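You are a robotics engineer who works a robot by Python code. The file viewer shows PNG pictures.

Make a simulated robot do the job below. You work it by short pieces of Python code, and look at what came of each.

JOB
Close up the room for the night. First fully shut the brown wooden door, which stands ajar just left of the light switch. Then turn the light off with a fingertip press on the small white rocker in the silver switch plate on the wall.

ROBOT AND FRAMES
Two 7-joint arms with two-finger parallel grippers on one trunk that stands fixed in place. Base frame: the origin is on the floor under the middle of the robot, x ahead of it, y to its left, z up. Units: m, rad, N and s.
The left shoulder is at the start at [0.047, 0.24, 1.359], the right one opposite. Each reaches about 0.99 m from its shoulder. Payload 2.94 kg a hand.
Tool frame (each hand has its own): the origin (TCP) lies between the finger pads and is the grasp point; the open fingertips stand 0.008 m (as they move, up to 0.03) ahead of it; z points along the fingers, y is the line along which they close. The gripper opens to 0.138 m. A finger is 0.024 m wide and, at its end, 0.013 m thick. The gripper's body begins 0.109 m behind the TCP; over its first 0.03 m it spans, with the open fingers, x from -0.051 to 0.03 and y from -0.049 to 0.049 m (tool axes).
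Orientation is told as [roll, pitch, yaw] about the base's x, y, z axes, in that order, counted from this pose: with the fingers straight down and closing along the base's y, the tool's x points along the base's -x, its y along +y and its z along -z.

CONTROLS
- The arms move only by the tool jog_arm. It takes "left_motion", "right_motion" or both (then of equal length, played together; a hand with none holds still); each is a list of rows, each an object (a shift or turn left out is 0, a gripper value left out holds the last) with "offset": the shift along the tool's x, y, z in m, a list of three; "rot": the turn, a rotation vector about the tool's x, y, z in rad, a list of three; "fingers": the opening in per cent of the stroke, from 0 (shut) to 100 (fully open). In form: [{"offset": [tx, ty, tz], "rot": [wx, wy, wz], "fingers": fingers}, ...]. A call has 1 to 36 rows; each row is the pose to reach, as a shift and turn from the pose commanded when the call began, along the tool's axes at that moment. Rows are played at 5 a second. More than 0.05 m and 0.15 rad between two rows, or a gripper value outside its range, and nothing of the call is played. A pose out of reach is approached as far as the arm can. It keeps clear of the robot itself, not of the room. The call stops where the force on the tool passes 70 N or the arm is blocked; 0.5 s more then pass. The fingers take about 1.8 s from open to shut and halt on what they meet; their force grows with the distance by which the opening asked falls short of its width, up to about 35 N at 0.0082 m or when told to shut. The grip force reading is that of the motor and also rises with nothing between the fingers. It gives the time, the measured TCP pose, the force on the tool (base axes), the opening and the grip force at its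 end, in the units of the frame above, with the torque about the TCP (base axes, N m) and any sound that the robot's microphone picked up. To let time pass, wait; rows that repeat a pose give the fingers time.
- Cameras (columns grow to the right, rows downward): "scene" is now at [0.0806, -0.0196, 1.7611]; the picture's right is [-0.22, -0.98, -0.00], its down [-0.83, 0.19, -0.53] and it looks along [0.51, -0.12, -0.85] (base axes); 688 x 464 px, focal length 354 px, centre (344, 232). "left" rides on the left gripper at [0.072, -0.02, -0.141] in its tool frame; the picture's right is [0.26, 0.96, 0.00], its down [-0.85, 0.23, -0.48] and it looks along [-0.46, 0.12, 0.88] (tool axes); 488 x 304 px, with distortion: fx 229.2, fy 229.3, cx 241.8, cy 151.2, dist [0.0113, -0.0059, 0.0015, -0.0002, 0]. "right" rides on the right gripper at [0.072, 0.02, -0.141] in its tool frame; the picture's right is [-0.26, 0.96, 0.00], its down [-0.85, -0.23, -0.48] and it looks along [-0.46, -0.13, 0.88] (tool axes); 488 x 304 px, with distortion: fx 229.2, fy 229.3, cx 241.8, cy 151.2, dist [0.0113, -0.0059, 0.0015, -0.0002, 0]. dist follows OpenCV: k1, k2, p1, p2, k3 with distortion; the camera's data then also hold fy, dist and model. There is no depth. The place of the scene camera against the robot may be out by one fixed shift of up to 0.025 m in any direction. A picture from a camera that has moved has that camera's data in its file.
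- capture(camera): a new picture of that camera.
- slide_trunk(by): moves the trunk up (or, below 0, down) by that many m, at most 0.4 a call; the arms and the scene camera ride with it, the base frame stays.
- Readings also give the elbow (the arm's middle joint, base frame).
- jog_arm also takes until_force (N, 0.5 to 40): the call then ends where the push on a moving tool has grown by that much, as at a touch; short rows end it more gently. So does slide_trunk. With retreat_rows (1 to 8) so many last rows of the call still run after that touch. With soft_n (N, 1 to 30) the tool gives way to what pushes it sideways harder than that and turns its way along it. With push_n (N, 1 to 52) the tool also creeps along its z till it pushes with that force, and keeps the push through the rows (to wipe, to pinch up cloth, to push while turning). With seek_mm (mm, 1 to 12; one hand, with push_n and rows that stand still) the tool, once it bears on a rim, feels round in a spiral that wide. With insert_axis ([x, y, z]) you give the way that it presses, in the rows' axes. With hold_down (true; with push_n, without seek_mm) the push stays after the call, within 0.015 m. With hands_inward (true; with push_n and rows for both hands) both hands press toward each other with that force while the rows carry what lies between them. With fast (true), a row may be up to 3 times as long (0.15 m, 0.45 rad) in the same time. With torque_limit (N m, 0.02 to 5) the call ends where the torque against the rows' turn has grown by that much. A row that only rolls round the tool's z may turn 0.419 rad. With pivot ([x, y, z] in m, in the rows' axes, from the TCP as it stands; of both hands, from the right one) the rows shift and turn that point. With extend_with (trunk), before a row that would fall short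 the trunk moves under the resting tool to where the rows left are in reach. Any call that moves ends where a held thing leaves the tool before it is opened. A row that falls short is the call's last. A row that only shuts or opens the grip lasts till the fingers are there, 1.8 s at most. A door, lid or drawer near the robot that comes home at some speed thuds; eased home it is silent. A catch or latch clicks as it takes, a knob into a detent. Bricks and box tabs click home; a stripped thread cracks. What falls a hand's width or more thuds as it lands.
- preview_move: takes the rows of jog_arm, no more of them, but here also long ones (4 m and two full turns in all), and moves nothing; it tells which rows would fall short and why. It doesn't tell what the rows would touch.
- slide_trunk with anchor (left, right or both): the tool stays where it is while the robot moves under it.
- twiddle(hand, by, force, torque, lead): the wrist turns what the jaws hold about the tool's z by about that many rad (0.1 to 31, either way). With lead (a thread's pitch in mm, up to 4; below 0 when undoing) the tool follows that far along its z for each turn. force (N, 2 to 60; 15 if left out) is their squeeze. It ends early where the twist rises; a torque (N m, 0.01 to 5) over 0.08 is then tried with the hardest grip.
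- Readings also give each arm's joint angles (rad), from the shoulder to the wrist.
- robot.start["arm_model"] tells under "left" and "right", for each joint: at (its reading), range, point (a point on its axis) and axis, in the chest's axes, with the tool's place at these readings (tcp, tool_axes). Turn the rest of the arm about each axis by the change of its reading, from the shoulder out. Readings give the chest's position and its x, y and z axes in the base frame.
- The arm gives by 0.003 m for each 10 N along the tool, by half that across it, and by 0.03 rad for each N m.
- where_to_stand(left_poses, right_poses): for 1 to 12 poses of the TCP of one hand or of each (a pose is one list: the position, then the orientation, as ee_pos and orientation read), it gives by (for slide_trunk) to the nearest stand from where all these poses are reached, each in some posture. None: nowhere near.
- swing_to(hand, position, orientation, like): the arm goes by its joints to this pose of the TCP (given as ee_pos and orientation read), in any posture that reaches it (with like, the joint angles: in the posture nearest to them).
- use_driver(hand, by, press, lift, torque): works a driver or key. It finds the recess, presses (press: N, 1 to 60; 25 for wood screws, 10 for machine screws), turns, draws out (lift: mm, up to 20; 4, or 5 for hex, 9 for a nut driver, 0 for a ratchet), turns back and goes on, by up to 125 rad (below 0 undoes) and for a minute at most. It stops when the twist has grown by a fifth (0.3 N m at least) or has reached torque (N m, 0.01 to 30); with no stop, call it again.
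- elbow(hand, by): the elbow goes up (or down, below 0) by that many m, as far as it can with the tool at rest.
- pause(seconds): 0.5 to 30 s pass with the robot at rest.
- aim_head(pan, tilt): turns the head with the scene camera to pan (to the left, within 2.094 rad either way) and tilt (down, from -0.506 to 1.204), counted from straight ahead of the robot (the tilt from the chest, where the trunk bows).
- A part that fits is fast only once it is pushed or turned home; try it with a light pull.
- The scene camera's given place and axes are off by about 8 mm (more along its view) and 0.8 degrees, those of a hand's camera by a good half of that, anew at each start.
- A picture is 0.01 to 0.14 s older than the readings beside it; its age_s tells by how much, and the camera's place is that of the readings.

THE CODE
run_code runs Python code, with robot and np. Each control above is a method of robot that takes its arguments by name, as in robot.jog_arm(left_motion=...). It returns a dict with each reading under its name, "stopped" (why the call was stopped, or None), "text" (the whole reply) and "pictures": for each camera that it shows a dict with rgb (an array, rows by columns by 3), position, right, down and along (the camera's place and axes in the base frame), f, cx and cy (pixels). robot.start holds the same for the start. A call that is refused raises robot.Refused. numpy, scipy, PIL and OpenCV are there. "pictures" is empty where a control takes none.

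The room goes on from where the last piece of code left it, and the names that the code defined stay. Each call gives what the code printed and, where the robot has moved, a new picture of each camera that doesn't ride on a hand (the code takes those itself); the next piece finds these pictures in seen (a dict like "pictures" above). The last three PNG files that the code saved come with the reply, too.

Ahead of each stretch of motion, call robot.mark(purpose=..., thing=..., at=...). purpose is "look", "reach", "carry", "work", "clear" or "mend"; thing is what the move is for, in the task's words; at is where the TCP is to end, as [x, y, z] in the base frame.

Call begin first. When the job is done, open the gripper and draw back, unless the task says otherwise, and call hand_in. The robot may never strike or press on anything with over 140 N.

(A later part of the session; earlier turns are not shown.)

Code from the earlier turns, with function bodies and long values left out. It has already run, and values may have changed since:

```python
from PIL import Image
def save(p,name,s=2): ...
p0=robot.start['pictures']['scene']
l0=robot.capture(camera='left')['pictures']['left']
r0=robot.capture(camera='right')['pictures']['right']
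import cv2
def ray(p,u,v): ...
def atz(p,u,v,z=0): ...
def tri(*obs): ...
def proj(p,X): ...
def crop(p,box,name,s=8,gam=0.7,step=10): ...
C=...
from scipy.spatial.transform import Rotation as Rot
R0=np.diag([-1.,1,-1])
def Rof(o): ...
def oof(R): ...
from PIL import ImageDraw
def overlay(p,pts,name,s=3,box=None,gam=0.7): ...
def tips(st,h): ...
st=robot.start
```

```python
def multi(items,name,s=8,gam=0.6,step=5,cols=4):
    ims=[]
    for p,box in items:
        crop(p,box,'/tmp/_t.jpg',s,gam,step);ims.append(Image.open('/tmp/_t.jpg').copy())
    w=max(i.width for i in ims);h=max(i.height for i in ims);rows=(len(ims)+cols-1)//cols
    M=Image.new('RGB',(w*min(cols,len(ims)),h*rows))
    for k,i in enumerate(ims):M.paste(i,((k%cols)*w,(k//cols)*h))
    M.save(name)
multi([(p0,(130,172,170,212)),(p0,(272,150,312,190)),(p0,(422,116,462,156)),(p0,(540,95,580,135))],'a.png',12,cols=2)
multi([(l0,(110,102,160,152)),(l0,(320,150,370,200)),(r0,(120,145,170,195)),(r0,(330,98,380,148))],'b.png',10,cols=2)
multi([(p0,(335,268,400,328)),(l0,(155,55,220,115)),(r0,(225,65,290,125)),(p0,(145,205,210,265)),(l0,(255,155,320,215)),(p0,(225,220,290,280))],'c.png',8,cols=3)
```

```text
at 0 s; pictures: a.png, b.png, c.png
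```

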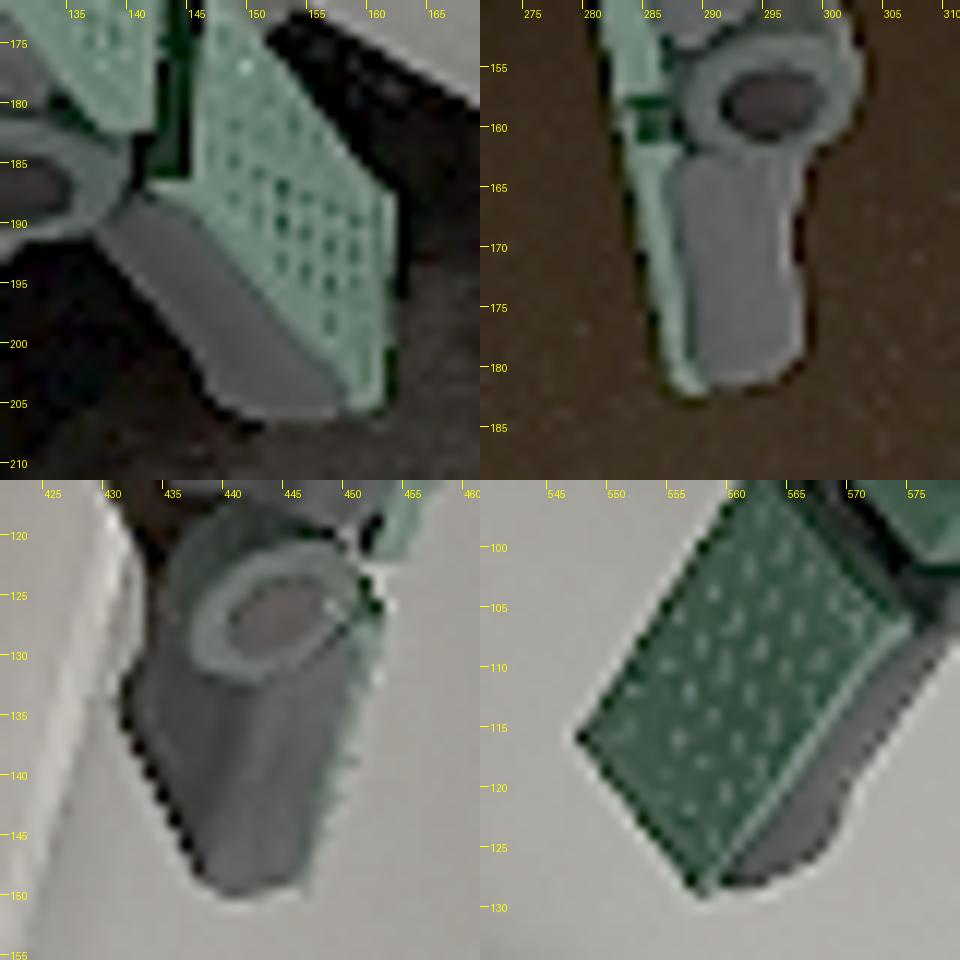

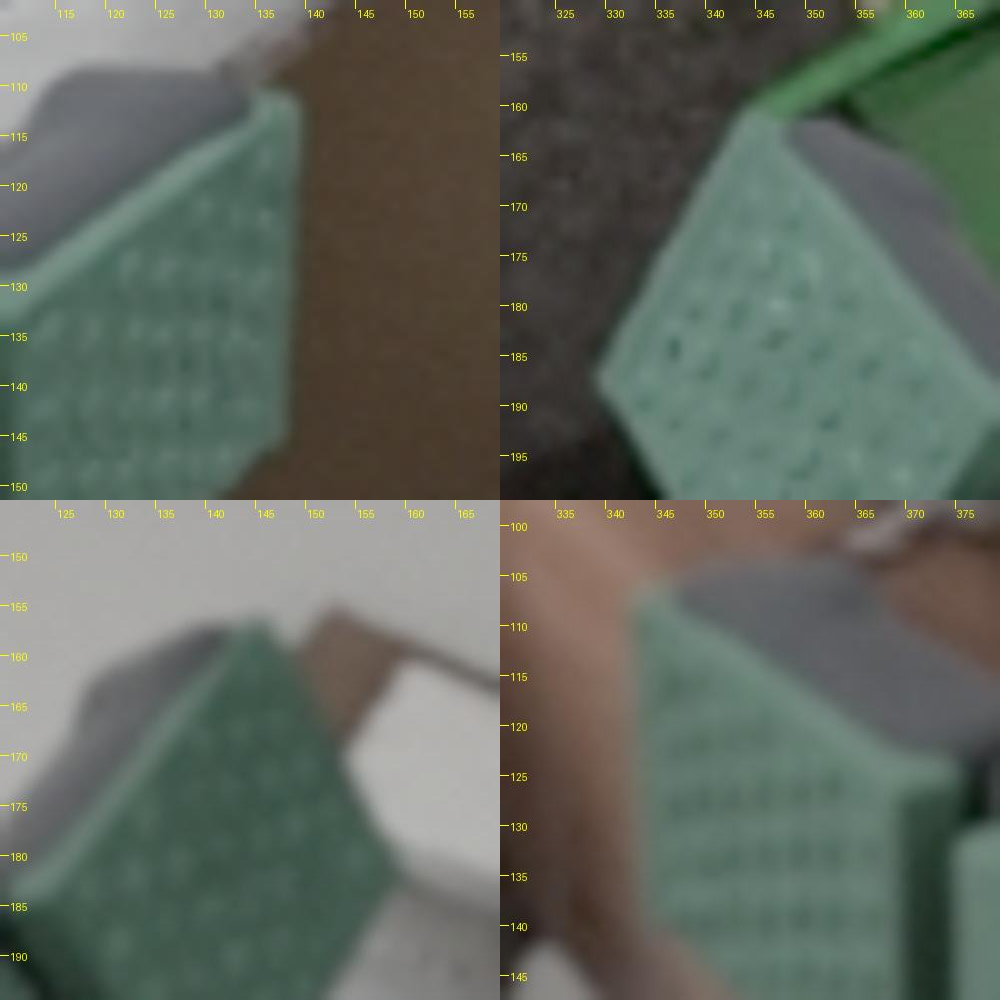

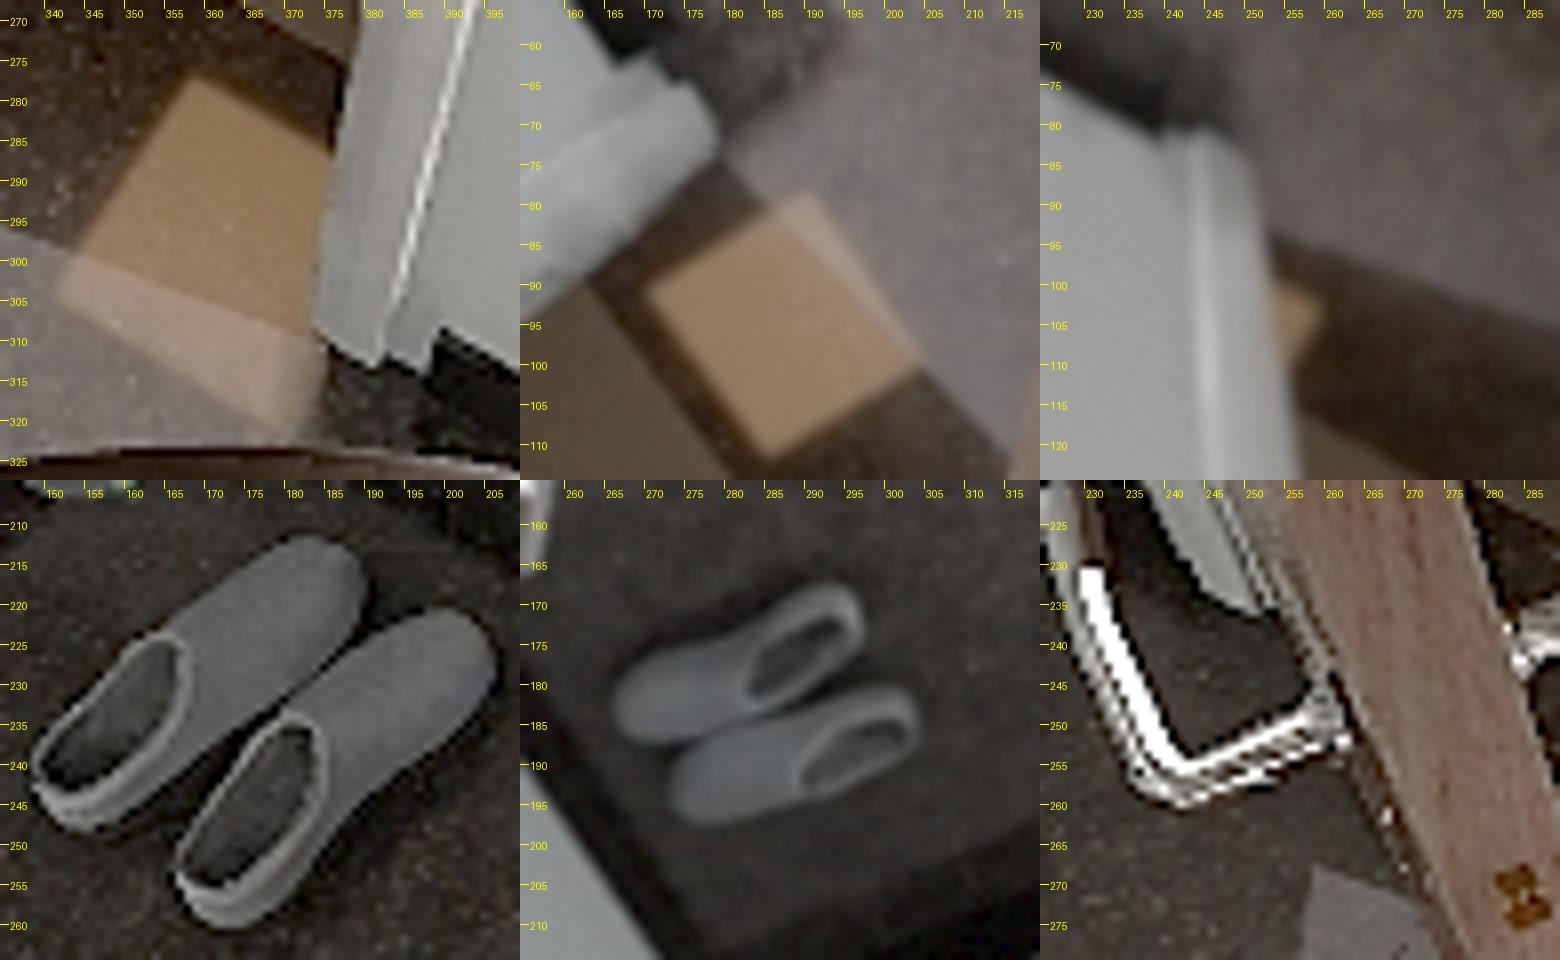

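```python
from scipy.optimize import least_squares
def corr(p,e):
    # e: 3 shift (camera axes), 3 rot (camera axes)
    M=np.array([p['right'],p['down'],p['along']]).T
    U,_,Vt=np.linalg.svd(M);M=U@Vt
    M2=M@Rot.from_rotvec(e[3:]).as_matrix()
    q=dict(p);q['position']=np.array(p['position'])+M@e[:3];q['right'],q['down'],q['along']=M2.T
    return q
PICS={'p0':(p0,0),'l0':(l0,1),'r0':(r0,2)}
# fingertip: (pic, state, hand, sx, sy, uv)
FT=[('p0',st,'left',1,1,(161.5,205.8)),('p0',st,'left',-1,1,(162.6,187.5)),('p0',st,'left',1,-1,(287.3,182.6)),
('p0',st,'right',1,1,(447,150)),('p0',st,'right',1,-1,(558,129.5)),('p0',st,'right',-1,-1,(547.2,116)),
('l0',st,'left',1,-1,(139.7,111)),('l0',st,'left',-1,-1,(138.2,145.3)),('l0',st,'left',1,1,(344.2,159.7)),('l0',st,'left',-1,1,(328.7,187.5)),
('r0',st,'right',1,-1,(146,155.7)),('r0',st,'right',-1,-1,(160.3,182)),('r0',st,'right',1,1,(342.5,106)),('r0',st,'right',-1,1,(343.7,139.7))]
PT={'latch':[('p0',285,271.5),('l0',226.7,99.7),('r0',375.6,67.2)],
'helbow':[('p0',240,257),('l0',256,127.5)],'htip':[('p0',227.5,221),('l0',254,165)],
'helbow2':[('p0',301,231.5),('l0',198,127.5)],
'f1':[('p0',358.8,276.5),('l0',185.5,112)],'f2':[('p0',341,305),('l0',205,100),('r0',260.3,102.5)],'f3':[('p0',371,322.5),('l0',190.3,78)],
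'fj1':[('p0',387.8,314.7),('l0',170.5,61),('r0',239.5,80.5)],'fj2':[('p0',381,313.7),('l0',175.7,64.7),('r0',245,80.5)],'fj3':[('p0',373.3,308.5),('l0',180,72),('r0',251,85)],
'f4':[('p0',258.7,267.5),('l0',245,142)],'fh':[('p0',245,234),('l0',244,165.5)],
's1':[('p0',158.5,234),('l0',295,187.5)],'s2':[('p0',175.8,245.3),('l0',288.2,176)],
'db1':[('l0',231.7,56.3),('r0',291.5,44.5)],'db2':[('l0',238,56.5),('r0',298,41)]}
for k,(a,b) in C.items(): PT[k]=[('p0',*a),('r0',*b)]
def BA(verbose=True):
    names=list(PT)
    X0=[tri(*[(PICS[n][0],u,v) for n,u,v in PT[k]])[0] for k in names]
    def res(x,det=False):
        E=x[:18].reshape(3,6);tz,tw,ty=x[18:21];X=x[21:].reshape(-1,3)
        cams={n:corr(p,E[i]) for n,(p,i) in PICS.items()}
        r=[];D={}
        for n,s,h,sx,sy,uv in FT:
            P=np.array(s[h+'_ee_pos'])+Rof(s[h+'_orientation'])@np.array([sx*tw,sy*(s[h+'_gripper_width']/2+ty),tz])
            e=proj(cams[n],P)-uv;r+=list(e/0.7);D[(n,h,sx,sy)]=e
        for k,P in zip(names,X):
            for n,u,v in PT[k]:
                e=proj(cams[n],P)-(u,v);r+=list(e/0.7);D[(k,n)]=e
            if k[0]=='f': r.append(P[2]/0.003)
        r+=list(E[0,:3]/0.015)+list(E[0,3:]/0.010)+list(E[1:,:3].ravel()/0.003)+list(E[1:,3:].ravel()/0.006)
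        r+=[(tz-.008)/.006,(tw-.012)/.001,ty/.002]
        return D if det else np.array(r)
    s=least_squares(res,np.r_[np.zeros(18),.008,.012,0,np.ravel(X0)],loss='soft_l1',x_scale=0.01)
    E=s.x[:18].reshape(3,6);W=dict(zip(names,s.x[21:].reshape(-1,3)))
    if verbose:
        print(E,s.x[18:21],s.cost)
        for k in W:print(k,W[k])
        print({k:np.round(v,1) for k,v in res(s.x,True).items() if np.linalg.norm(v)>1.0})
    return E,W
E,W=BA()
```

```text
[[-0.0052  0.0108  0.0005 -0.0091 -0.0062  0.0054]
 [-0.0012 -0.0027  0.0025 -0.0003  0.0018  0.0068]
 [-0.0019  0.0004 -0.0027 -0.0027 -0.0004 -0.0028]] [0.0007 0.0124 0.0004] 119.79379263061799
latch [0.4401 0.0496 1.0098]
helbow [0.4738 0.1363 1.0589]
htip [0.5918 0.1647 1.0371]
helbow2 [ 0.5169 -0.0042  1.0448]
f1 [ 0.8282 -0.2214 -0.0002]
f2 [ 0.7796 -0.1419 -0.0006]
f3 [ 0.5701 -0.225  -0.0003]
fj1 [ 0.5796 -0.3423  0.0003]
fj2 [ 0.5918 -0.3084  0.0003]
fj3 [ 0.6291 -0.2767  0.0002]
f4 [ 0.9996  0.2704 -0.0001]
fh [1.2255 0.3245 0.    ]
s1 [1.2398 0.7475 0.1377]
s2 [1.1257 0.6421 0.1718]
db1 [0.4452 0.0298 0.0343]
db2 [0.4344 0.0679 0.052 ]
plBL [ 0.4944 -0.4078  1.2132]
plBR [ 0.4369 -0.4659  1.2117]
plTL [ 0.4911 -0.4052  1.2968]
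rkBL [ 0.4729 -0.413   1.2324]
rkBR [ 0.446  -0.4482  1.2262]
rkTL [ 0.4739 -0.414   1.2796]
{('p0', 'left', 1, -1): array([1.3, 0. ]), ('f1', 'p0'): array([-5.5, -0.3]), ('f1', 'l0'): array([-1.4, -9.3]), ('f2', 'p0'): array([ -0.2, -17.5]), ('f2', 'l0'): array([-8.5, -1. ]), ('f2', 'r0'): array([13.7, -1.4]), ('f3', 'p0'): array([-4.9, -0.4]), ('f3', 'l0'): array([ -1.1, -13. ]), ('f4', 'l0'): array([ 0.2, -1.8]), ('s1', 'l0'): array([1.1, 1. ]), ('s2', 'l0'): array([1.2, 0.5])}
at 0 s; pictures: none, as the robot has not moved
```

```python
for k in('f1','f2','f3','f4'):PT.pop(k)
E,W=BA()
P0,L0,Rr0=corr(p0,E[0]),corr(l0,E[1]),corr(r0,E[2])
crop(l0,(150,140,300,304),'a.png',6,0.6)
crop(p0,(130,90,290,250),'b.png',6,0.6)
```

```text
[[-0.0053  0.0094  0.0002 -0.0126 -0.0057  0.0046]
 [-0.0016 -0.0028  0.0027 -0.0011  0.0039  0.0074]
 [-0.0016  0.0004 -0.0025 -0.0024 -0.002  -0.0021]] [0.0007 0.0124 0.0004] 12.579642932289929
latch [0.441  0.0504 1.0058]
helbow [0.4781 0.1387 1.0485]
htip [0.6029 0.1695 1.0185]
helbow2 [ 0.5219 -0.0041  1.034 ]
fj1 [ 0.5774 -0.3417 -0.0001]
fj2 [ 0.5897 -0.3076  0.    ]
fj3 [ 0.6269 -0.2755 -0.0001]
fh [ 1.2209  0.3256 -0.    ]
s1 [1.303  0.7934 0.0403]
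s2 [1.2025 0.6943 0.0462]
db1 [0.4482 0.0328 0.0079]
db2 [0.4372 0.0715 0.0263]
plBL [ 0.4956 -0.4094  1.2104]
plBR [ 0.4375 -0.4674  1.2095]
plTL [ 0.4926 -0.4067  1.2944]
rkBL [ 0.4739 -0.4144  1.23  ]
rkBR [ 0.4467 -0.4498  1.224 ]
rkTL [ 0.475  -0.4155  1.2773]
{('p0', 'left', 1, -1): array([1.2, 0. ])}
at 0 s; pictures: a.png, b.png
```

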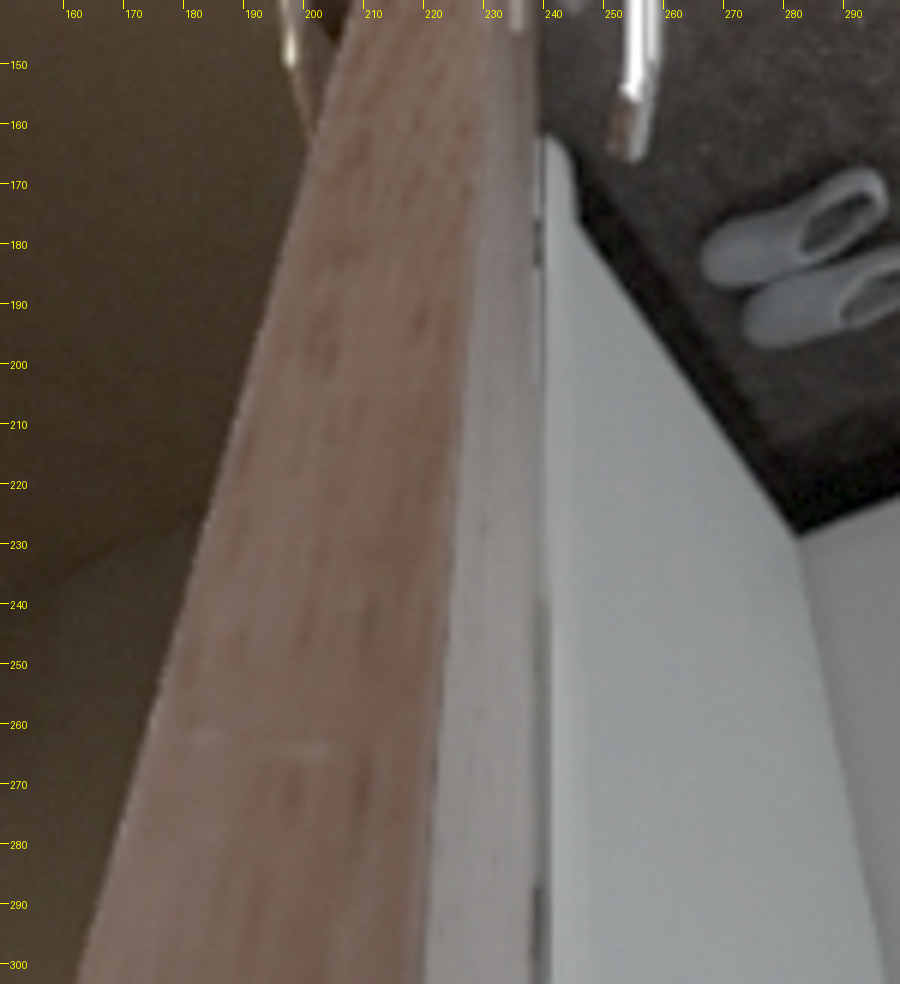

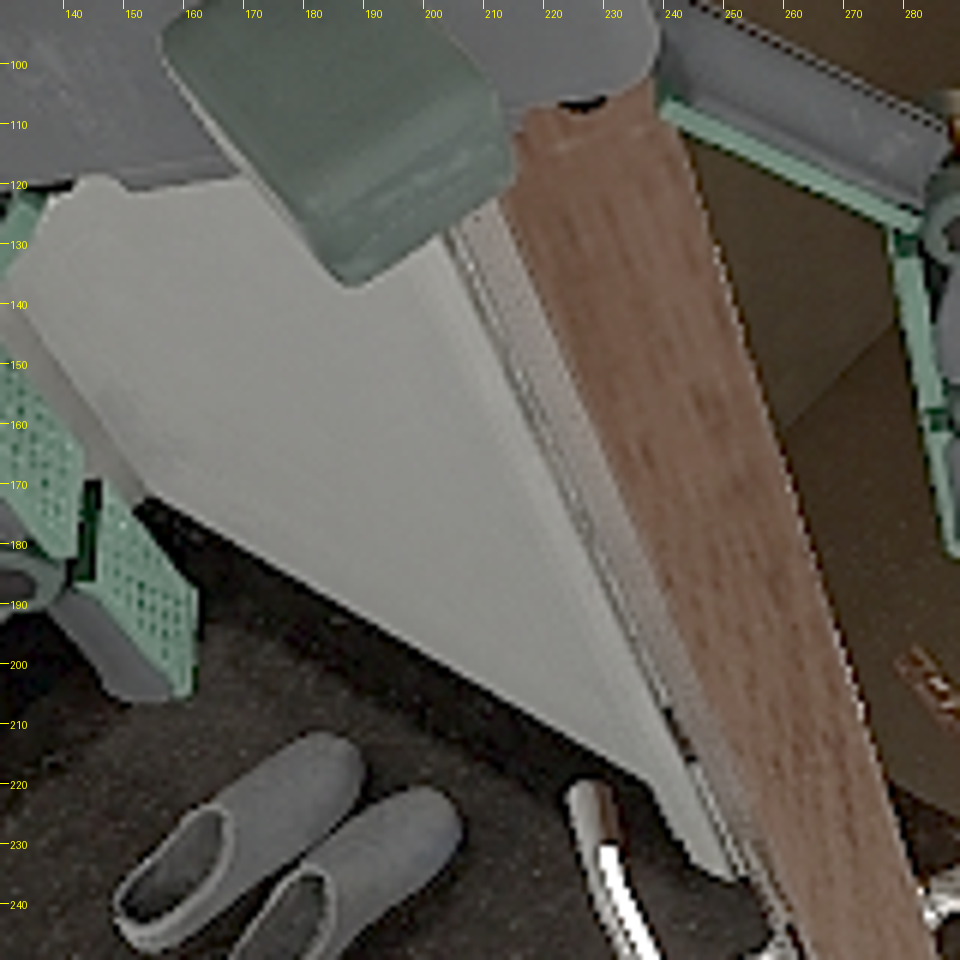

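```python
from scipy.spatial.transform import Slerp
from scipy.interpolate import CubicSpline
nW=np.array([1,-1,0])/2**.5;tW=np.array([1,1,0])/2**.5;Z=np.array([0,0,1.])
def atn(p,u,v,d):
    o,r=ray(p,u,v);return o+r*(d-o@nW)/(r@nW)
print('hinge',atn(L0,239,180,.635),atn(P0,242.5,212,.635),atz(L0,239.5,162),atz(P0,253.5,235.5))
print('skirt top',[atz(P0,*uv,0.08)@nW for uv in[(153.5,172),(237,220),(390,308.5),(495,369)]],[atz(L0,*uv,0.08)@nW for uv in[(282,229),(246,176),(123,0)]],[atz(Rr0,*uv,0.08)@nW for uv in[(97,0),(238,82)]])
AM=robot.start['arm_model']
def fk(h,q,s):
    m=AM[h];Rc=np.array(s['chest axes']).T;pc=np.array(s['chest position'])
    R=np.eye(3);t=np.zeros(3);pts=[]
    for i in range(7):
        a=np.array(m['axis'][i]);a/=np.linalg.norm(a);p=np.array(m['point'][i]);pts.append(R@p+t)
        Ri=Rot.from_rotvec(a*(q[i]-m['at'][i])).as_matrix()
        t=R@(p-Ri@p)+t;R=R@Ri
    return Rc@(R@np.array(m['tcp'])+t)+pc,Rc@R@np.array(m['tool_axes']).T,np.array([Rc@p+pc for p in pts])
print(fk('left',st['left_joint angles'],st))
def ik(h,P,R,q0,s):
    lo,hi=np.array(AM[h]['range']).T
    def r(q):
        p,Rq,_=fk(h,q,s);return np.r_[(p-P)*100,Rot.from_matrix(Rq@R.T).as_rotvec()*30,(q-q0)*.3]
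    o=least_squares(r,np.clip(q0,lo+1e-4,hi-1e-4),bounds=(lo,hi));return o.x,np.linalg.norm(o.fun[:6])
def Rdir(yaw,down,roll=0):
    # tool z toward yaw (deg), 'down' deg under level; roll 0 = camera underneath
    return Rot.from_euler('z',yaw,degrees=True).as_matrix()@Rot.from_euler('y',-(90-down),degrees=True).as_matrix()@R0@Rot.from_euler('z',roll,degrees=True).as_matrix()
def rows_from(P,R,poses,fing=None):
    out=[]
    for i,(p,r) in enumerate(poses):
        d={'offset':[float(x) for x in R.T@(p-P)],'rot':[float(x) for x in Rot.from_matrix(R.T@r).as_rotvec()]}
        if fing is not None:d['fingers']=float(fing[i] if hasattr(fing,'__len__') else fing)
        out.append(d)
    return out
def ease(n,a=.25):
    s=np.linspace(0,1,400);v=np.minimum(1,np.minimum(s,1-s)/a+.02);c=np.cumsum(v);c=(c-c[0])/(c[-1]-c[0])
    return np.interp(np.arange(1,n+1)/n,s,c)
def bez(pts,s):
    pts=[np.array(p,float) for p in pts]
    while len(pts)>1:pts=[a*(1-s)+b*s for a,b in zip(pts,pts[1:])]
    return pts[0]
def path(pts,Ra,Rb,n):
    sl=Slerp([0,1],Rot.from_matrix([Ra,Rb]))
    return [(bez(pts,s),sl(min(s,1)).as_matrix()) for s in ease(n)]
H=np.array([1.18,0.28,0])
def doorpt(a,r,z,off=0):
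    # a: opening (deg); off: distance before the room face
    th=np.radians(225-a);d=np.array([np.cos(th),np.sin(th),0]);n=np.array([-d[1],d[0],0])
    return H+r*d-off*n+z*Z
PL=np.array(st['left_ee_pos']);RL=Rof(st['left_orientation'])
for roll in(0,-25,-50,-90):
    Ra=Rdir(-55,20,roll);Rb=Rdir(-45,15,roll)
    A=doorpt(29.2,.69,1.32,.04)-Ra[:,2]*.025
    ps=path([PL,[.34,.2,1.39],A],RL,Ra,16)+path([A,doorpt(0,.69,1.32)-Rb[:,2]*.025],Ra,Rb,10)
    q=np.array(st['left_joint angles']);print('roll',roll,'turn',Rot.from_matrix(RL.T@Ra).magnitude(),A)
    for i,(p,r) in enumerate(ps):
        q,e=ik('left',p,r,q,st)
        if i in(5,10,15,25):print(i,q.round(2),round(e,2),fk('left',q,st)[2][[3,5]].round(2).tolist())
    print(robot.preview_move(left_motion=rows_from(PL,RL,ps))['text'])
```

```text
hinge [1.1677 0.2697 0.2938] [1.1724 0.2743 0.2768] [1.1998 0.2809 0.    ] [1.1988 0.279  0.    ]
skirt top [np.float64(0.649444372575746), np.float64(0.6529915918840611), np.float64(0.6556979389090574), np.float64(0.6581231614056126)] [np.float64(0.6500476195985277), np.float64(0.6459770041315083), np.float64(0.6520595577907576)] [np.float64(0.6514809317465476), np.float64(0.6493450569904474)]
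(array([0.3475, 0.0646, 1.4431]), array([[-1.    ,  0.0004,  0.0009],
       [ 0.0004,  1.    ,  0.0004],
       [-0.0009,  0.0004, -1.    ]]), array([[0.0272, 0.1746, 1.3285],
       [0.0474, 0.2393, 1.3582],
       [0.1288, 0.293 , 1.4138],
       [0.3228, 0.3931, 1.5624],
       [0.3254, 0.2943, 1.6214],
       [0.3473, 0.0644, 1.7002],
       [0.3473, 0.0645, 1.6452]]))
roll 0 turn 1.5148815581324113 [0.4917 0.1499 1.3286]
5 [ 1.73  1.34 -0.56  2.42  2.17 -1.65  1.39] 0.0 [[0.25, 0.52, 1.5], [0.27, 0.2, 1.64]]
10 [ 0.77  1.64 -0.04  2.51  1.89 -0.99  0.59] 2.95 [[0.13, 0.61, 1.4], [0.31, 0.33, 1.53]]
15 [-1.15  2.02  1.24  2.45  1.43 -0.1   0.4 ] 0.0 [[0.09, 0.59, 1.47], [0.35, 0.35, 1.42]]
25 [-1.15  2.57  1.27  2.06  0.03 -0.24  2.  ] 20.16 [[0.25, 0.47, 1.51], [0.42, 0.16, 1.45]]
left hand would fall short: row 8, 9, 10, 11, 12, 13, 14, 15, 16, 17, 18, 19, 20, 21, 22 (row 8: joint 4 at its end (1 is at the shoulder); short by 0.012 m and 0.087 rad; another posture of the arm reaches the last pose; with extend_with the robot looks for a place from which the rows are in reach)
roll -25 turn 1.3159240227203393 [0.4917 0.1499 1.3286]
5 [ 1.72  1.37 -0.58  2.39  2.21 -1.6   1.47] 0.0 [[0.24, 0.53, 1.5], [0.29, 0.21, 1.64]]
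10 [ 0.75  1.69 -0.04  2.51  1.95 -0.93  0.87] 1.94 [[0.11, 0.61, 1.41], [0.31, 0.33, 1.53]]
15 [ 0.45  1.23 -0.    2.51  1.47 -0.86  0.7 ] 0.41 [[0.16, 0.59, 1.24], [0.36, 0.35, 1.42]]
25 [ 1.11  0.25 -0.74  1.79  0.39 -1.03  1.09] 0.0 [[0.39, 0.25, 1.18], [0.5, -0.02, 1.39]]
left hand would fall short: row 9, 10, 11, 12, 13, 14, 15, 16, 17, 18, 19, 20 (row 9: joint 4 at its end (1 is at the shoulder); short by 0.015 m and 0.105 rad; another posture of the arm reaches the last pose; with extend_with the robot looks for a place from which the rows are in reach)
roll -50 turn 1.2244464045328514 [0.4917 0.1499 1.3286]
5 [ 1.72  1.4  -0.6   2.36  2.25 -1.56  1.56] 0.0 [[0.23, 0.54, 1.49], [0.3, 0.22, 1.64]]
10 [ 0.73  1.72 -0.04  2.51  2.   -0.88  1.16] 0.96 [[0.11, 0.61, 1.42], [0.32, 0.33, 1.52]]
15 [ 0.45  1.23 -0.    2.51  1.47 -0.86  1.14] 0.41 [[0.16, 0.59, 1.24], [0.36, 0.35, 1.42]]
25 [ 1.11  0.25 -0.74  1.79  0.39 -1.03  1.53] 0.0 [[0.39, 0.25, 1.18], [0.5, -0.02, 1.39]]
left hand would fall short: row 10, 11, 12, 13, 14, 20, 21, 22, 23, 24, 25, 26 (row 10: joint 4 at its end (1 is at the shoulder); short by 0.015 m and 0.087 rad; another posture of the arm reaches the last pose; with extend_with the robot looks for a place from which the rows are in reach)
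roll -90 turn 1.3482956486699007 [0.4917 0.1499 1.3286]
5 [ 1.72  1.43 -0.65  2.31  2.32 -1.52  1.69] 0.0 [[0.22, 0.54, 1.49], [0.32, 0.23, 1.64]]
10 [ 1.32  1.87 -0.72  2.51  2.2  -0.72  1.49] 0.0 [[0.08, 0.6, 1.47], [0.32, 0.34, 1.51]]
15 [ 0.45  1.24 -0.01  2.51  1.47 -0.85  1.84] 0.41 [[0.16, 0.59, 1.24], [0.36, 0.35, 1.42]]
25 [ 1.11  0.25 -0.75  1.79  0.39 -1.03  2.23] 0.0 [[0.39, 0.25, 1.18], [0.5, -0.02, 1.39]]
left hand would fall short: row 13, 14, 15, 16, 17, 18 (row 13: joint 4 at its end (1 is at the shoulder); short by 0.02 m and 0.087 rad; another posture of the arm reaches the last pose; with extend_with the robot looks for a place from which the rows are in reach)
at 0 s; pictures: scene
```

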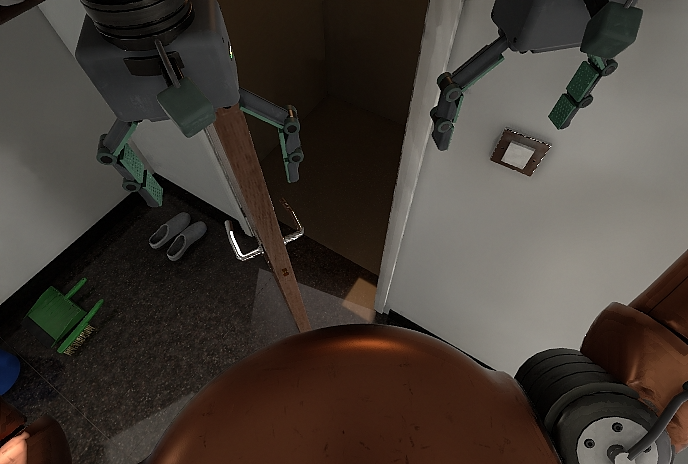

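```python
H=np.array([1.175,0.276,0])
edge=np.array([0.439,0.070,0]);a0=225-np.degrees(np.arctan2(*(edge-H)[[1,0]]))%360;print(a0,np.linalg.norm(edge-H))
SW=np.array([.460,-.431,1.253]);SH=np.array([.047,.24,1.359])
for r_,yaw,dn,roll in[(.64,-55,20,-30),(.64,-60,15,-30),(.64,-60,15,0),(.64,-60,15,-60),(.64,-60,15,-90),(.66,-62,25,-45)]:
    Ra=Rdir(yaw,dn,roll);Rb=Rdir(-45,10,roll);Rs=Rdir(-52,8,roll)
    A=doorpt(a0,r_,1.28,.04)-Ra[:,2]*.025;B=doorpt(0,r_,1.28)-Rb[:,2]*.025;S=SW-Rs[:,2]*.08
    ps=path([PL,[.36,.17,1.40],[.47,.21,1.31],A],RL,Ra,16)+path([A,B],Ra,Rb,10)+path([B,B-nW*.12,S],Rb,Rs,8)
    print(r_,yaw,dn,roll,'min wrist dist',min(np.linalg.norm(p-r[:,2]*.257-SH) for p,r in ps))
    print(robot.preview_move(left_motion=rows_from(PL,RL,ps))['text'])
```

```text
29.363528744819206 0.7642852870492798
0.64 -55 20 -30 min wrist dist 0.3380538357640196
every row is in reach
0.64 -60 15 -30 min wrist dist 0.3411509392188191
every row is in reach
0.64 -60 15 0 min wrist dist 0.3209290015742431
left hand would fall short: row 8, 9, 10, 11, 12, 13 (row 8: joint 4 at its end (1 is at the shoulder); short by 0.008 m and 0.052 rad; another posture of the arm reaches the last pose; with extend_with the robot looks for a place from which the rows are in reach)
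0.64 -60 15 -60 min wrist dist 0.360378271856873
every row is in reach
0.64 -60 15 -90 min wrist dist 0.3786540195513006
every row is in reach
0.66 -62 25 -45 min wrist dist 0.3649673428731729
every row is in reach
at 0 s; pictures: scene
```

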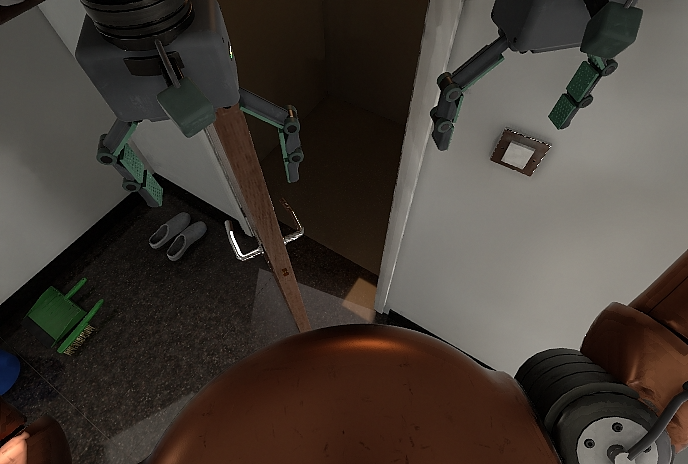

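```python
def hand_pts(w):
    pts=[]
    for z in(-.26,-.2,-.14,-.109):
        for x in(-.055,.035):
            for y in(-.052,.052):pts.append((x,y,z))
    for z,t in((-.07,.035),(-.03,.025),(.03 if w<.1 else .01,.013)):
        for x in(-.014,.014):
            for s in(-1,1):pts.append((x,s*(w/2+t),z))
    pts+=[(.1,-.04,-.13),(.1,0,-.13)]
    return np.array(pts)
def door_clear(p,R,w,a):
    th=np.radians(225-a);d=np.array([np.cos(th),np.sin(th),0]);n=np.array([-d[1],d[0],0])
    X=p+hand_pts(w)@R.T-H;u=X@d;v=X@n
    return np.min(np.hypot(np.maximum(u-.765,0),np.maximum(np.maximum(-v,v-.04),0)))
rC,zC=.65,1.28
Ra=Rdir(-60,15,-70);Rb=Rdir(-45,10,-70)
A=doorpt(a0,rC,zC,.035)-Ra[:,2]*.025
ps1=path([PL,[.34,.17,1.40],[.45,.22,1.31],A],RL,Ra,15)
f1=[max(0,100-100*(i+1)/11) for i in range(15)]
prev=(PL,RL)
for i,(p,r) in enumerate(ps1):
    print(i,p.round(3),round(door_clear(p,r,.138*f1[max(i-2,0)]/100,a0),3),round(np.linalg.norm(p-prev[0]),3),round(Rot.from_matrix(prev[1].T@r).magnitude(),3));prev=(p,r)
B=doorpt(0,rC,zC)-Rb[:,2]*.025;Rs=Rdir(-50,8,-90)
print(robot.preview_move(left_motion=rows_from(PL,RL,ps1+path([A,B],Ra,Rb,10)+path([B,B-nW*.12,SW-Rs[:,2]*.08],Rb,Rs,8)+[(SW-Rs[:,2]*.02,Rs)]))['text'])
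```

```text
0 [0.347 0.068 1.442] 0.049 0.005 0.018
1 [0.347 0.08  1.436] 0.047 0.013 0.049
2 [0.349 0.097 1.427] 0.041 0.02 0.08
3 [0.355 0.119 1.414] 0.047 0.026 0.109
4 [0.366 0.139 1.398] 0.057 0.027 0.116
5 [0.38  0.156 1.382] 0.045 0.027 0.116
6 [0.397 0.169 1.365] 0.047 0.027 0.116
7 [0.416 0.178 1.349] 0.056 0.027 0.116
8 [0.437 0.183 1.334] 0.061 0.026 0.116
9 [0.458 0.184 1.319] 0.061 0.026 0.116
10 [0.481 0.18  1.306] 0.056 0.026 0.116
11 [0.501 0.173 1.296] 0.046 0.024 0.108
12 [0.516 0.164 1.29 ] 0.036 0.018 0.079
13 [0.525 0.158 1.287] 0.027 0.011 0.048
14 [0.528 0.155 1.286] 0.024 0.004 0.017
every row is in reach
at 0 s; pictures: scene
```

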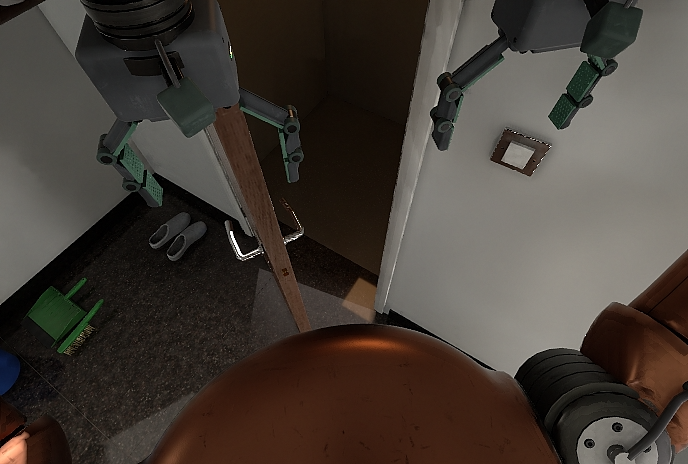

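```python
robot.mark(purpose='reach',thing='brown wooden door',at=[float(x) for x in A])
s1=robot.jog_arm(left_motion=rows_from(PL,RL,ps1,f1))
print(s1['text'])
l1=robot.capture(camera='left')['pictures']['left'];save(l1,'l1.png')
```

```text
clock: 3.5
left_ee_pos: [0.5284, 0.1562, 1.2863]
left_orientation: [-1.295, -0.337, 0.429]
left_ft_force: [0.0, 0.4, 0.2]
left_moment: [0.01, 0.0, 0.02]
left_gripper_width: 0.0
left_grasp_force: 28.0
left_joint angles: [0.942, 1.674, -0.834, 2.389, 2.114, -0.178, 0.826]
left_elbow: [0.1355, 0.6038, 1.4052]
right_ee_pos: [0.3449, -0.2608, 1.455]
right_orientation: [0.001, 0.002, 0.0]
right_ft_force: [-1.2, 0.6, 0.1]
right_moment: [0.01, 0.01, 0.0]
right_gripper_width: 0.1382
right_grasp_force: 0.1
right_joint angles: [2.101, 1.475, -1.286, 1.792, -0.902, 2.009, -2.211]
right_elbow: [0.197, -0.5323, 1.5477]
left joints allow a turn about the tool's z of: [4.014, -2.793]
trunk travel left (down, up): [-0.5, 0.234]
chest position: [0.0075, -0.0001, 1.3292]
chest axes: [[0.9998, 0.0001, -0.0195], [-0.0001, 1.0, -0.0001], [0.0195, 0.0001, 0.9998]]
head pan, tilt: [-0.223, 1.018]
at 4 s; pictures: scene, l1.png
```

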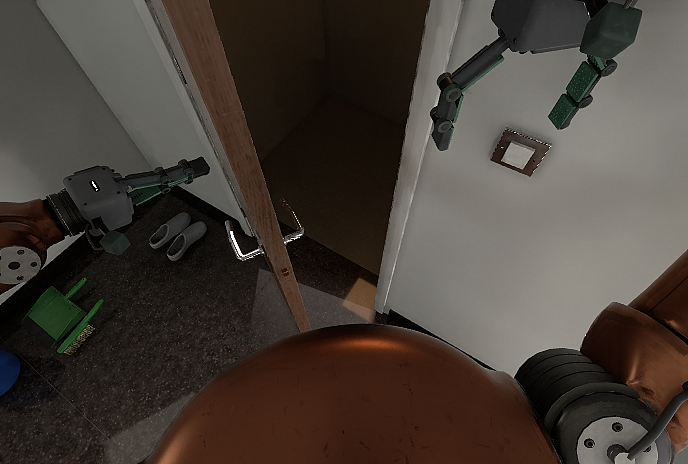

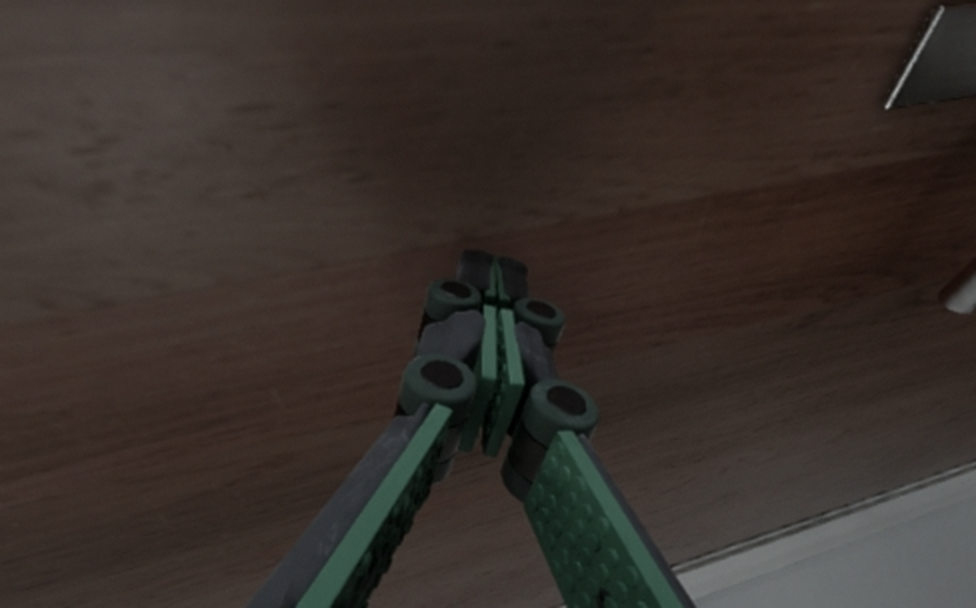

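```python
def pose(s,h='left'):return np.array(s[h+'_ee_pos']),Rof(s[h+'_orientation'])
P,R=pose(s1);o,d=ray(corr(l1,E[1]),248,127.5);o=R.T@(o-P);d=R.T@d;print('tip in tool',o+d*(.012-o[0])/d[0])
aS=a0+np.degrees(.035/rC);aE=3.0
v=np.array([.3,.5,.5,.5,.45,.4,.4,.45,.55,.7,.85]+[1]*17+[.9,.8,.7,.6,.5,.4,.3]);s=np.cumsum(v)/v.sum()
sl=Slerp([0,1],Rot.from_matrix([Ra,Rb]))
ps2=[]
for x in s:
    r=sl(min(x,1)).as_matrix();ps2.append((doorpt(aS+(aE-aS)*x,rC,zC)-r[:,2]*.025,r))
print([round(np.linalg.norm(b[0]-a[0]),4) for a,b in zip([(A,Ra)]+ps2,ps2)])
rows=rows_from(A,Ra,ps2)
pv=robot.preview_move(left_motion=rows)['text'];print(pv)
if pv.startswith('every'):
    robot.mark(purpose='work',thing='brown wooden door',at=[float(x) for x in B])
    s2=robot.jog_arm(left_motion=rows);print(s2['text'])
    l2=robot.capture(camera='left')['pictures']['left'];save(l2,'l2.png')
    r2=robot.capture(camera='right')['pictures']['right'];save(r2,'r2.png')
```

```text
tip in tool [0.012  0.0018 0.0204]
[np.float64(0.0038), np.float64(0.0063), np.float64(0.0063), np.float64(0.0063), np.float64(0.0056), np.float64(0.005), np.float64(0.005), np.float64(0.0056), np.float64(0.0069), np.float64(0.0088), np.float64(0.0106), np.float64(0.0125), np.float64(0.0125), np.float64(0.0125), np.float64(0.0125), np.float64(0.0125), np.float64(0.0125), np.float64(0.0125), np.float64(0.0125), np.float64(0.0125), np.float64(0.0125), np.float64(0.0125), np.float64(0.0125), np.float64(0.0125), np.float64(0.0125), np.float64(0.0125), np.float64(0.0125), np.float64(0.0125), np.float64(0.0112), np.float64(0.01), np.float64(0.0087), np.float64(0.0075), np.float64(0.0062), np.float64(0.005), np.float64(0.0037)]
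every row is in reach
clock: 11.2
left_ee_pos: [0.6749, -0.1411, 1.2843]
left_orientation: [-1.386, -0.341, 0.721]
left_ft_force: [-0.7, 0.4, -0.3]
left_moment: [-0.02, -0.03, -0.01]
left_gripper_width: 0.0
left_grasp_force: 27.7
left_joint angles: [2.429, 0.318, -2.412, 1.876, 2.857, 0.845, 1.15]
left_elbow: [0.3117, 0.1415, 1.6127]
right_ee_pos: [0.3448, -0.2613, 1.4549]
right_orientation: [0.001, 0.002, 0.0]
right_ft_force: [0.3, 0.6, 0.2]
right_moment: [0.02, 0.03, 0.02]
right_gripper_width: 0.1382
right_grasp_force: 0.1
right_joint angles: [2.101, 1.473, -1.286, 1.791, -0.902, 2.011, -2.211]
right_elbow: [0.1957, -0.5301, 1.5479]
left joints allow a turn about the tool's z of: [4.363, -1.92]
trunk travel left (down, up): [-0.5, 0.234]
chest position: [0.0075, -0.0006, 1.3286]
chest axes: [[0.9998, 0.0, -0.0196], [0.0, 1.0, 0.0002], [0.0196, -0.0002, 0.9998]]
head pan, tilt: [-0.223, 1.018]
at 11 s; pictures: scene, l2.png, r2.png
```

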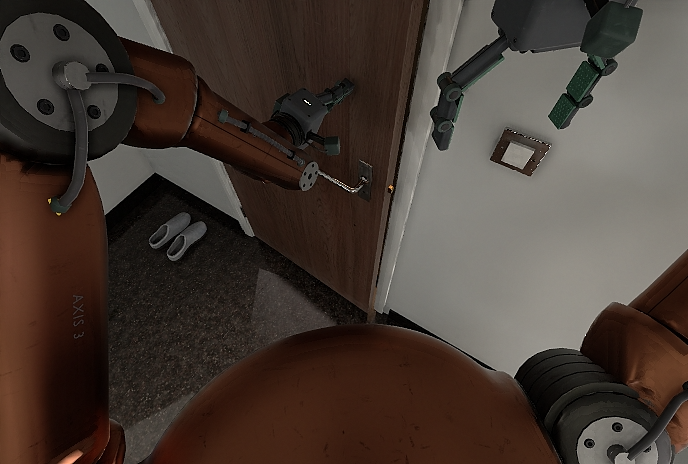

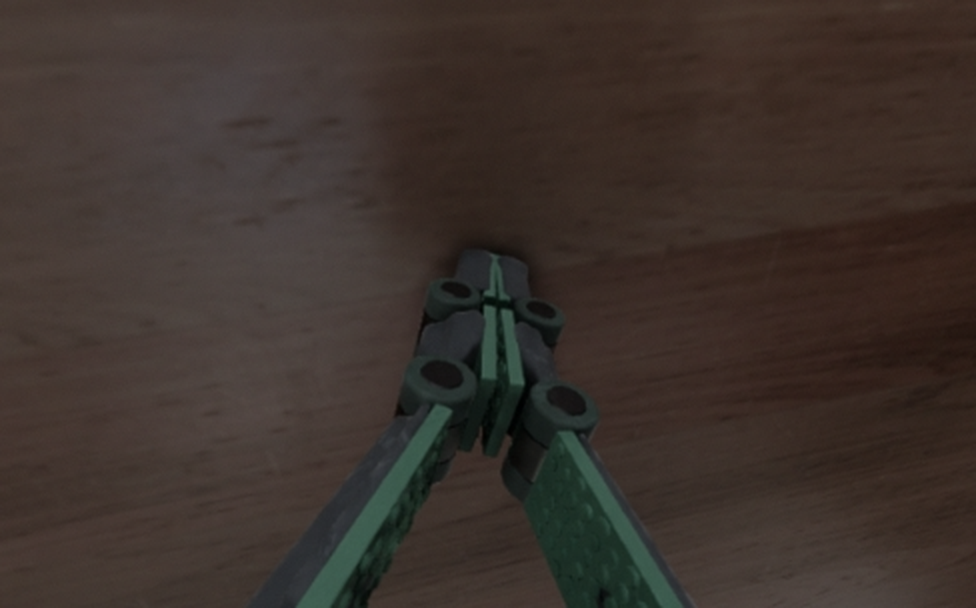

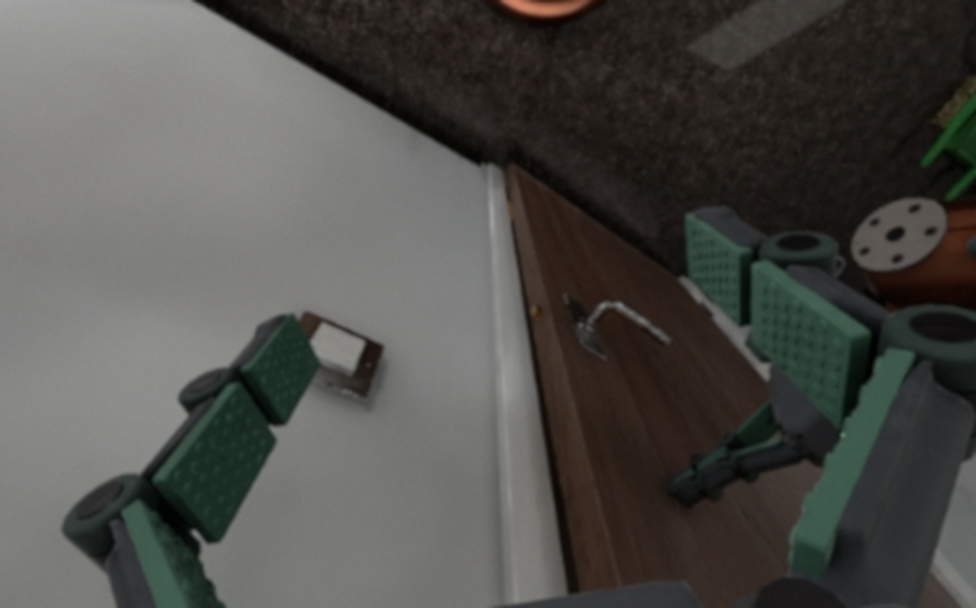

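```python
Pc,Rc=ps2[-1]
ps3=[(doorpt(aE-np.degrees(.0028*(i+1)/rC),rC,zC)-Rb[:,2]*.025,Rb) for i in range(26)]
robot.mark(purpose='work',thing='brown wooden door',at=[float(x) for x in B+nW*.008])
s3=robot.jog_arm(left_motion=rows_from(Pc,Rc,ps3),until_force=18);print(s3['text'])
P,R=pose(s3);print('tip n',(P+R[:,2]*.022)@nW)
r3=robot.capture(camera='right')['pictures']['right'];save(r3,'r3.png')
p3=robot.capture(camera='scene')['pictures']['scene'];crop(p3,(300,60,460,340),'a.png',4,0.6)
```

```text
clock: 15.0
left_ee_pos: [0.6959, -0.1638, 1.2844]
left_orientation: [-1.389, -0.344, 0.724]
left_ft_force: [-5.5, 4.0, 1.2]
left_moment: [-0.03, -0.05, 0.01]
left_gripper_width: 0.0
left_grasp_force: 27.8
left_joint angles: [2.417, 0.237, -2.435, 1.761, 2.862, 0.806, 1.213]
left_elbow: [0.3121, 0.118, 1.5982]
right_ee_pos: [0.3433, -0.2601, 1.455]
right_orientation: [0.001, 0.002, -0.002]
right_ft_force: [-0.6, 0.4, -0.4]
right_moment: [-0.04, 0.0, 0.01]
right_gripper_width: 0.1382
right_grasp_force: 0.1
right_joint angles: [2.101, 1.473, -1.285, 1.791, -0.902, 2.011, -2.21]
right_elbow: [0.1957, -0.5301, 1.5479]
left joints allow a turn about the tool's z of: [4.363, -1.745]
trunk travel left (down, up): [-0.5, 0.234]
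chest position: [0.0052, 0.0012, 1.3286]
chest axes: [[0.9998, -0.0003, -0.0186], [0.0003, 1.0, -0.0005], [0.0186, 0.0005, 0.9998]]
head pan, tilt: [-0.223, 1.018]
stopped in row 17 (left hand): the force on the tool changed by as much as was asked; the commanded pose now lies on the row's line, as far along as the tool got
tip n 0.6295786904252499
at 15 s; pictures: scene, r3.png, a.png
```

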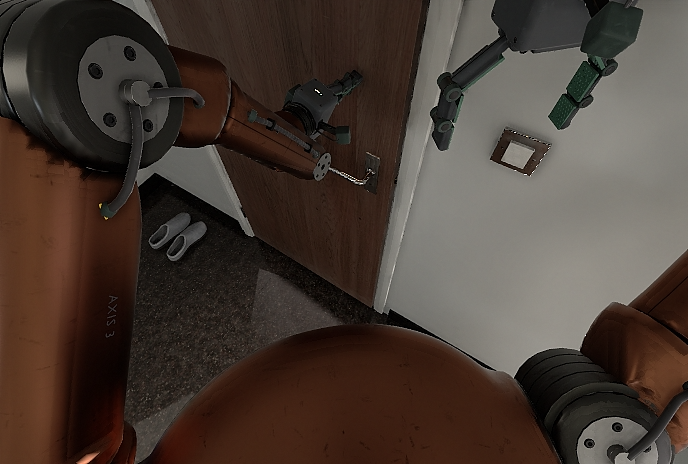

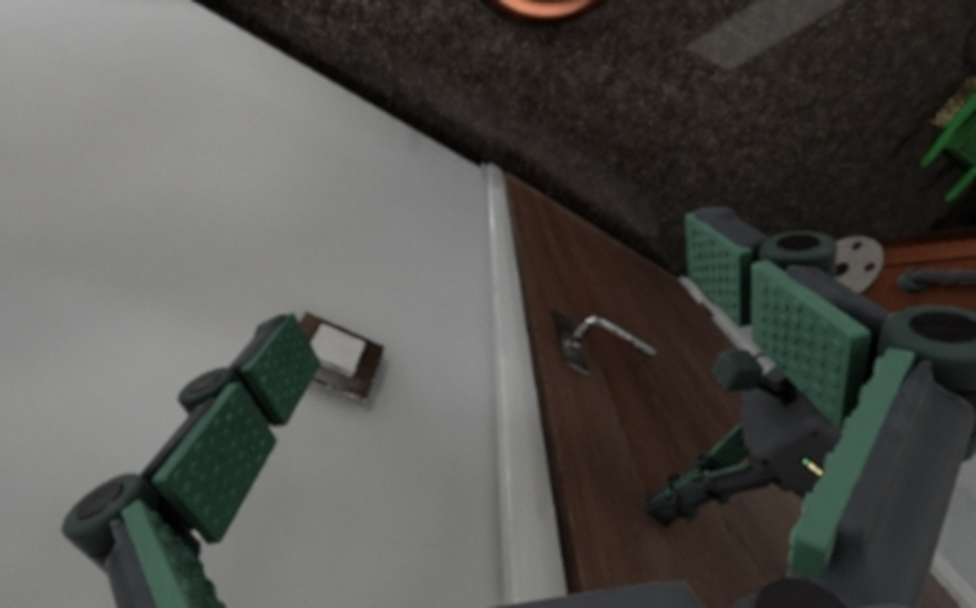

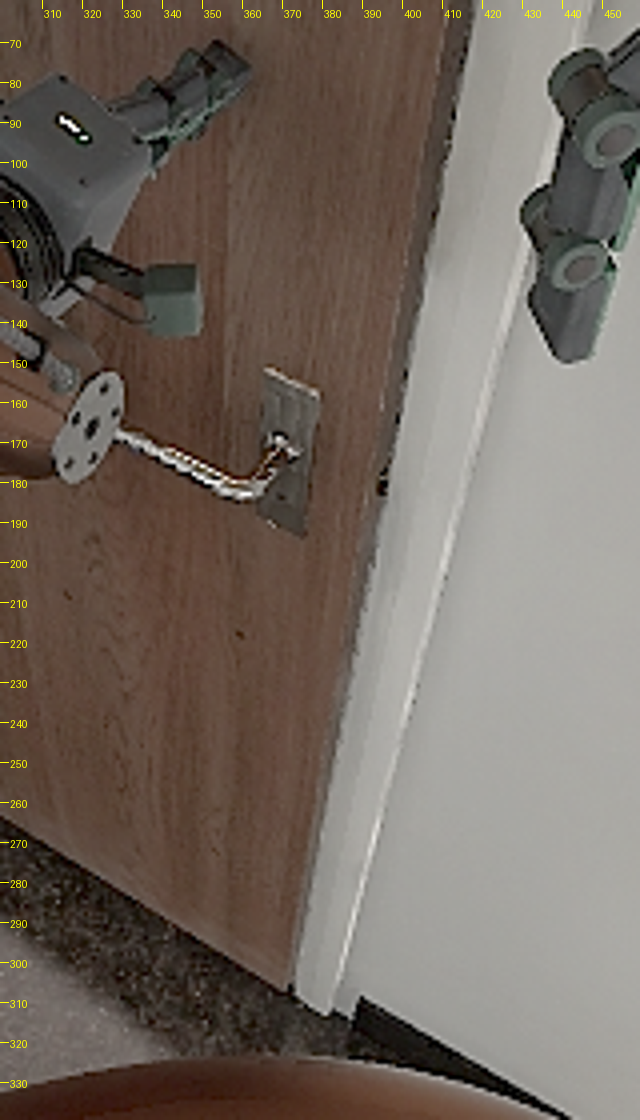

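```python
print([k for k in s3])
P3,R3=corr(p3,E[0]),corr(r3,E[2])
multi([(p3,(375,160,425,210)),(p3,(395,20,445,70)),(r3,(245,140,295,190)),(r3,(260,250,310,300))],'a.png',12,0.5,cols=2)
crop(p3,(235,220,400,325),'b.png',8,0.5)
crop(r3,(230,70,365,160),'c.png',10,0.5)
```

```text
['stopped', 'text', 'clock', 'left_ee_pos', 'left_orientation', 'left_ft_force', 'left_moment', 'left_gripper_width', 'left_grasp_force', 'left_joint angles', 'left_elbow', 'right_ee_pos', 'right_orientation', 'right_ft_force', 'right_moment', 'right_gripper_width', 'right_grasp_force', 'right_joint angles', 'right_elbow', "left joints allow a turn about the tool's z of", 'trunk travel left (down, up)', 'chest position', 'chest axes', 'head pan, tilt', 'stopped in row 17 (left hand)', 'pictures']
at 15 s; pictures: a.png, b.png, c.png
```

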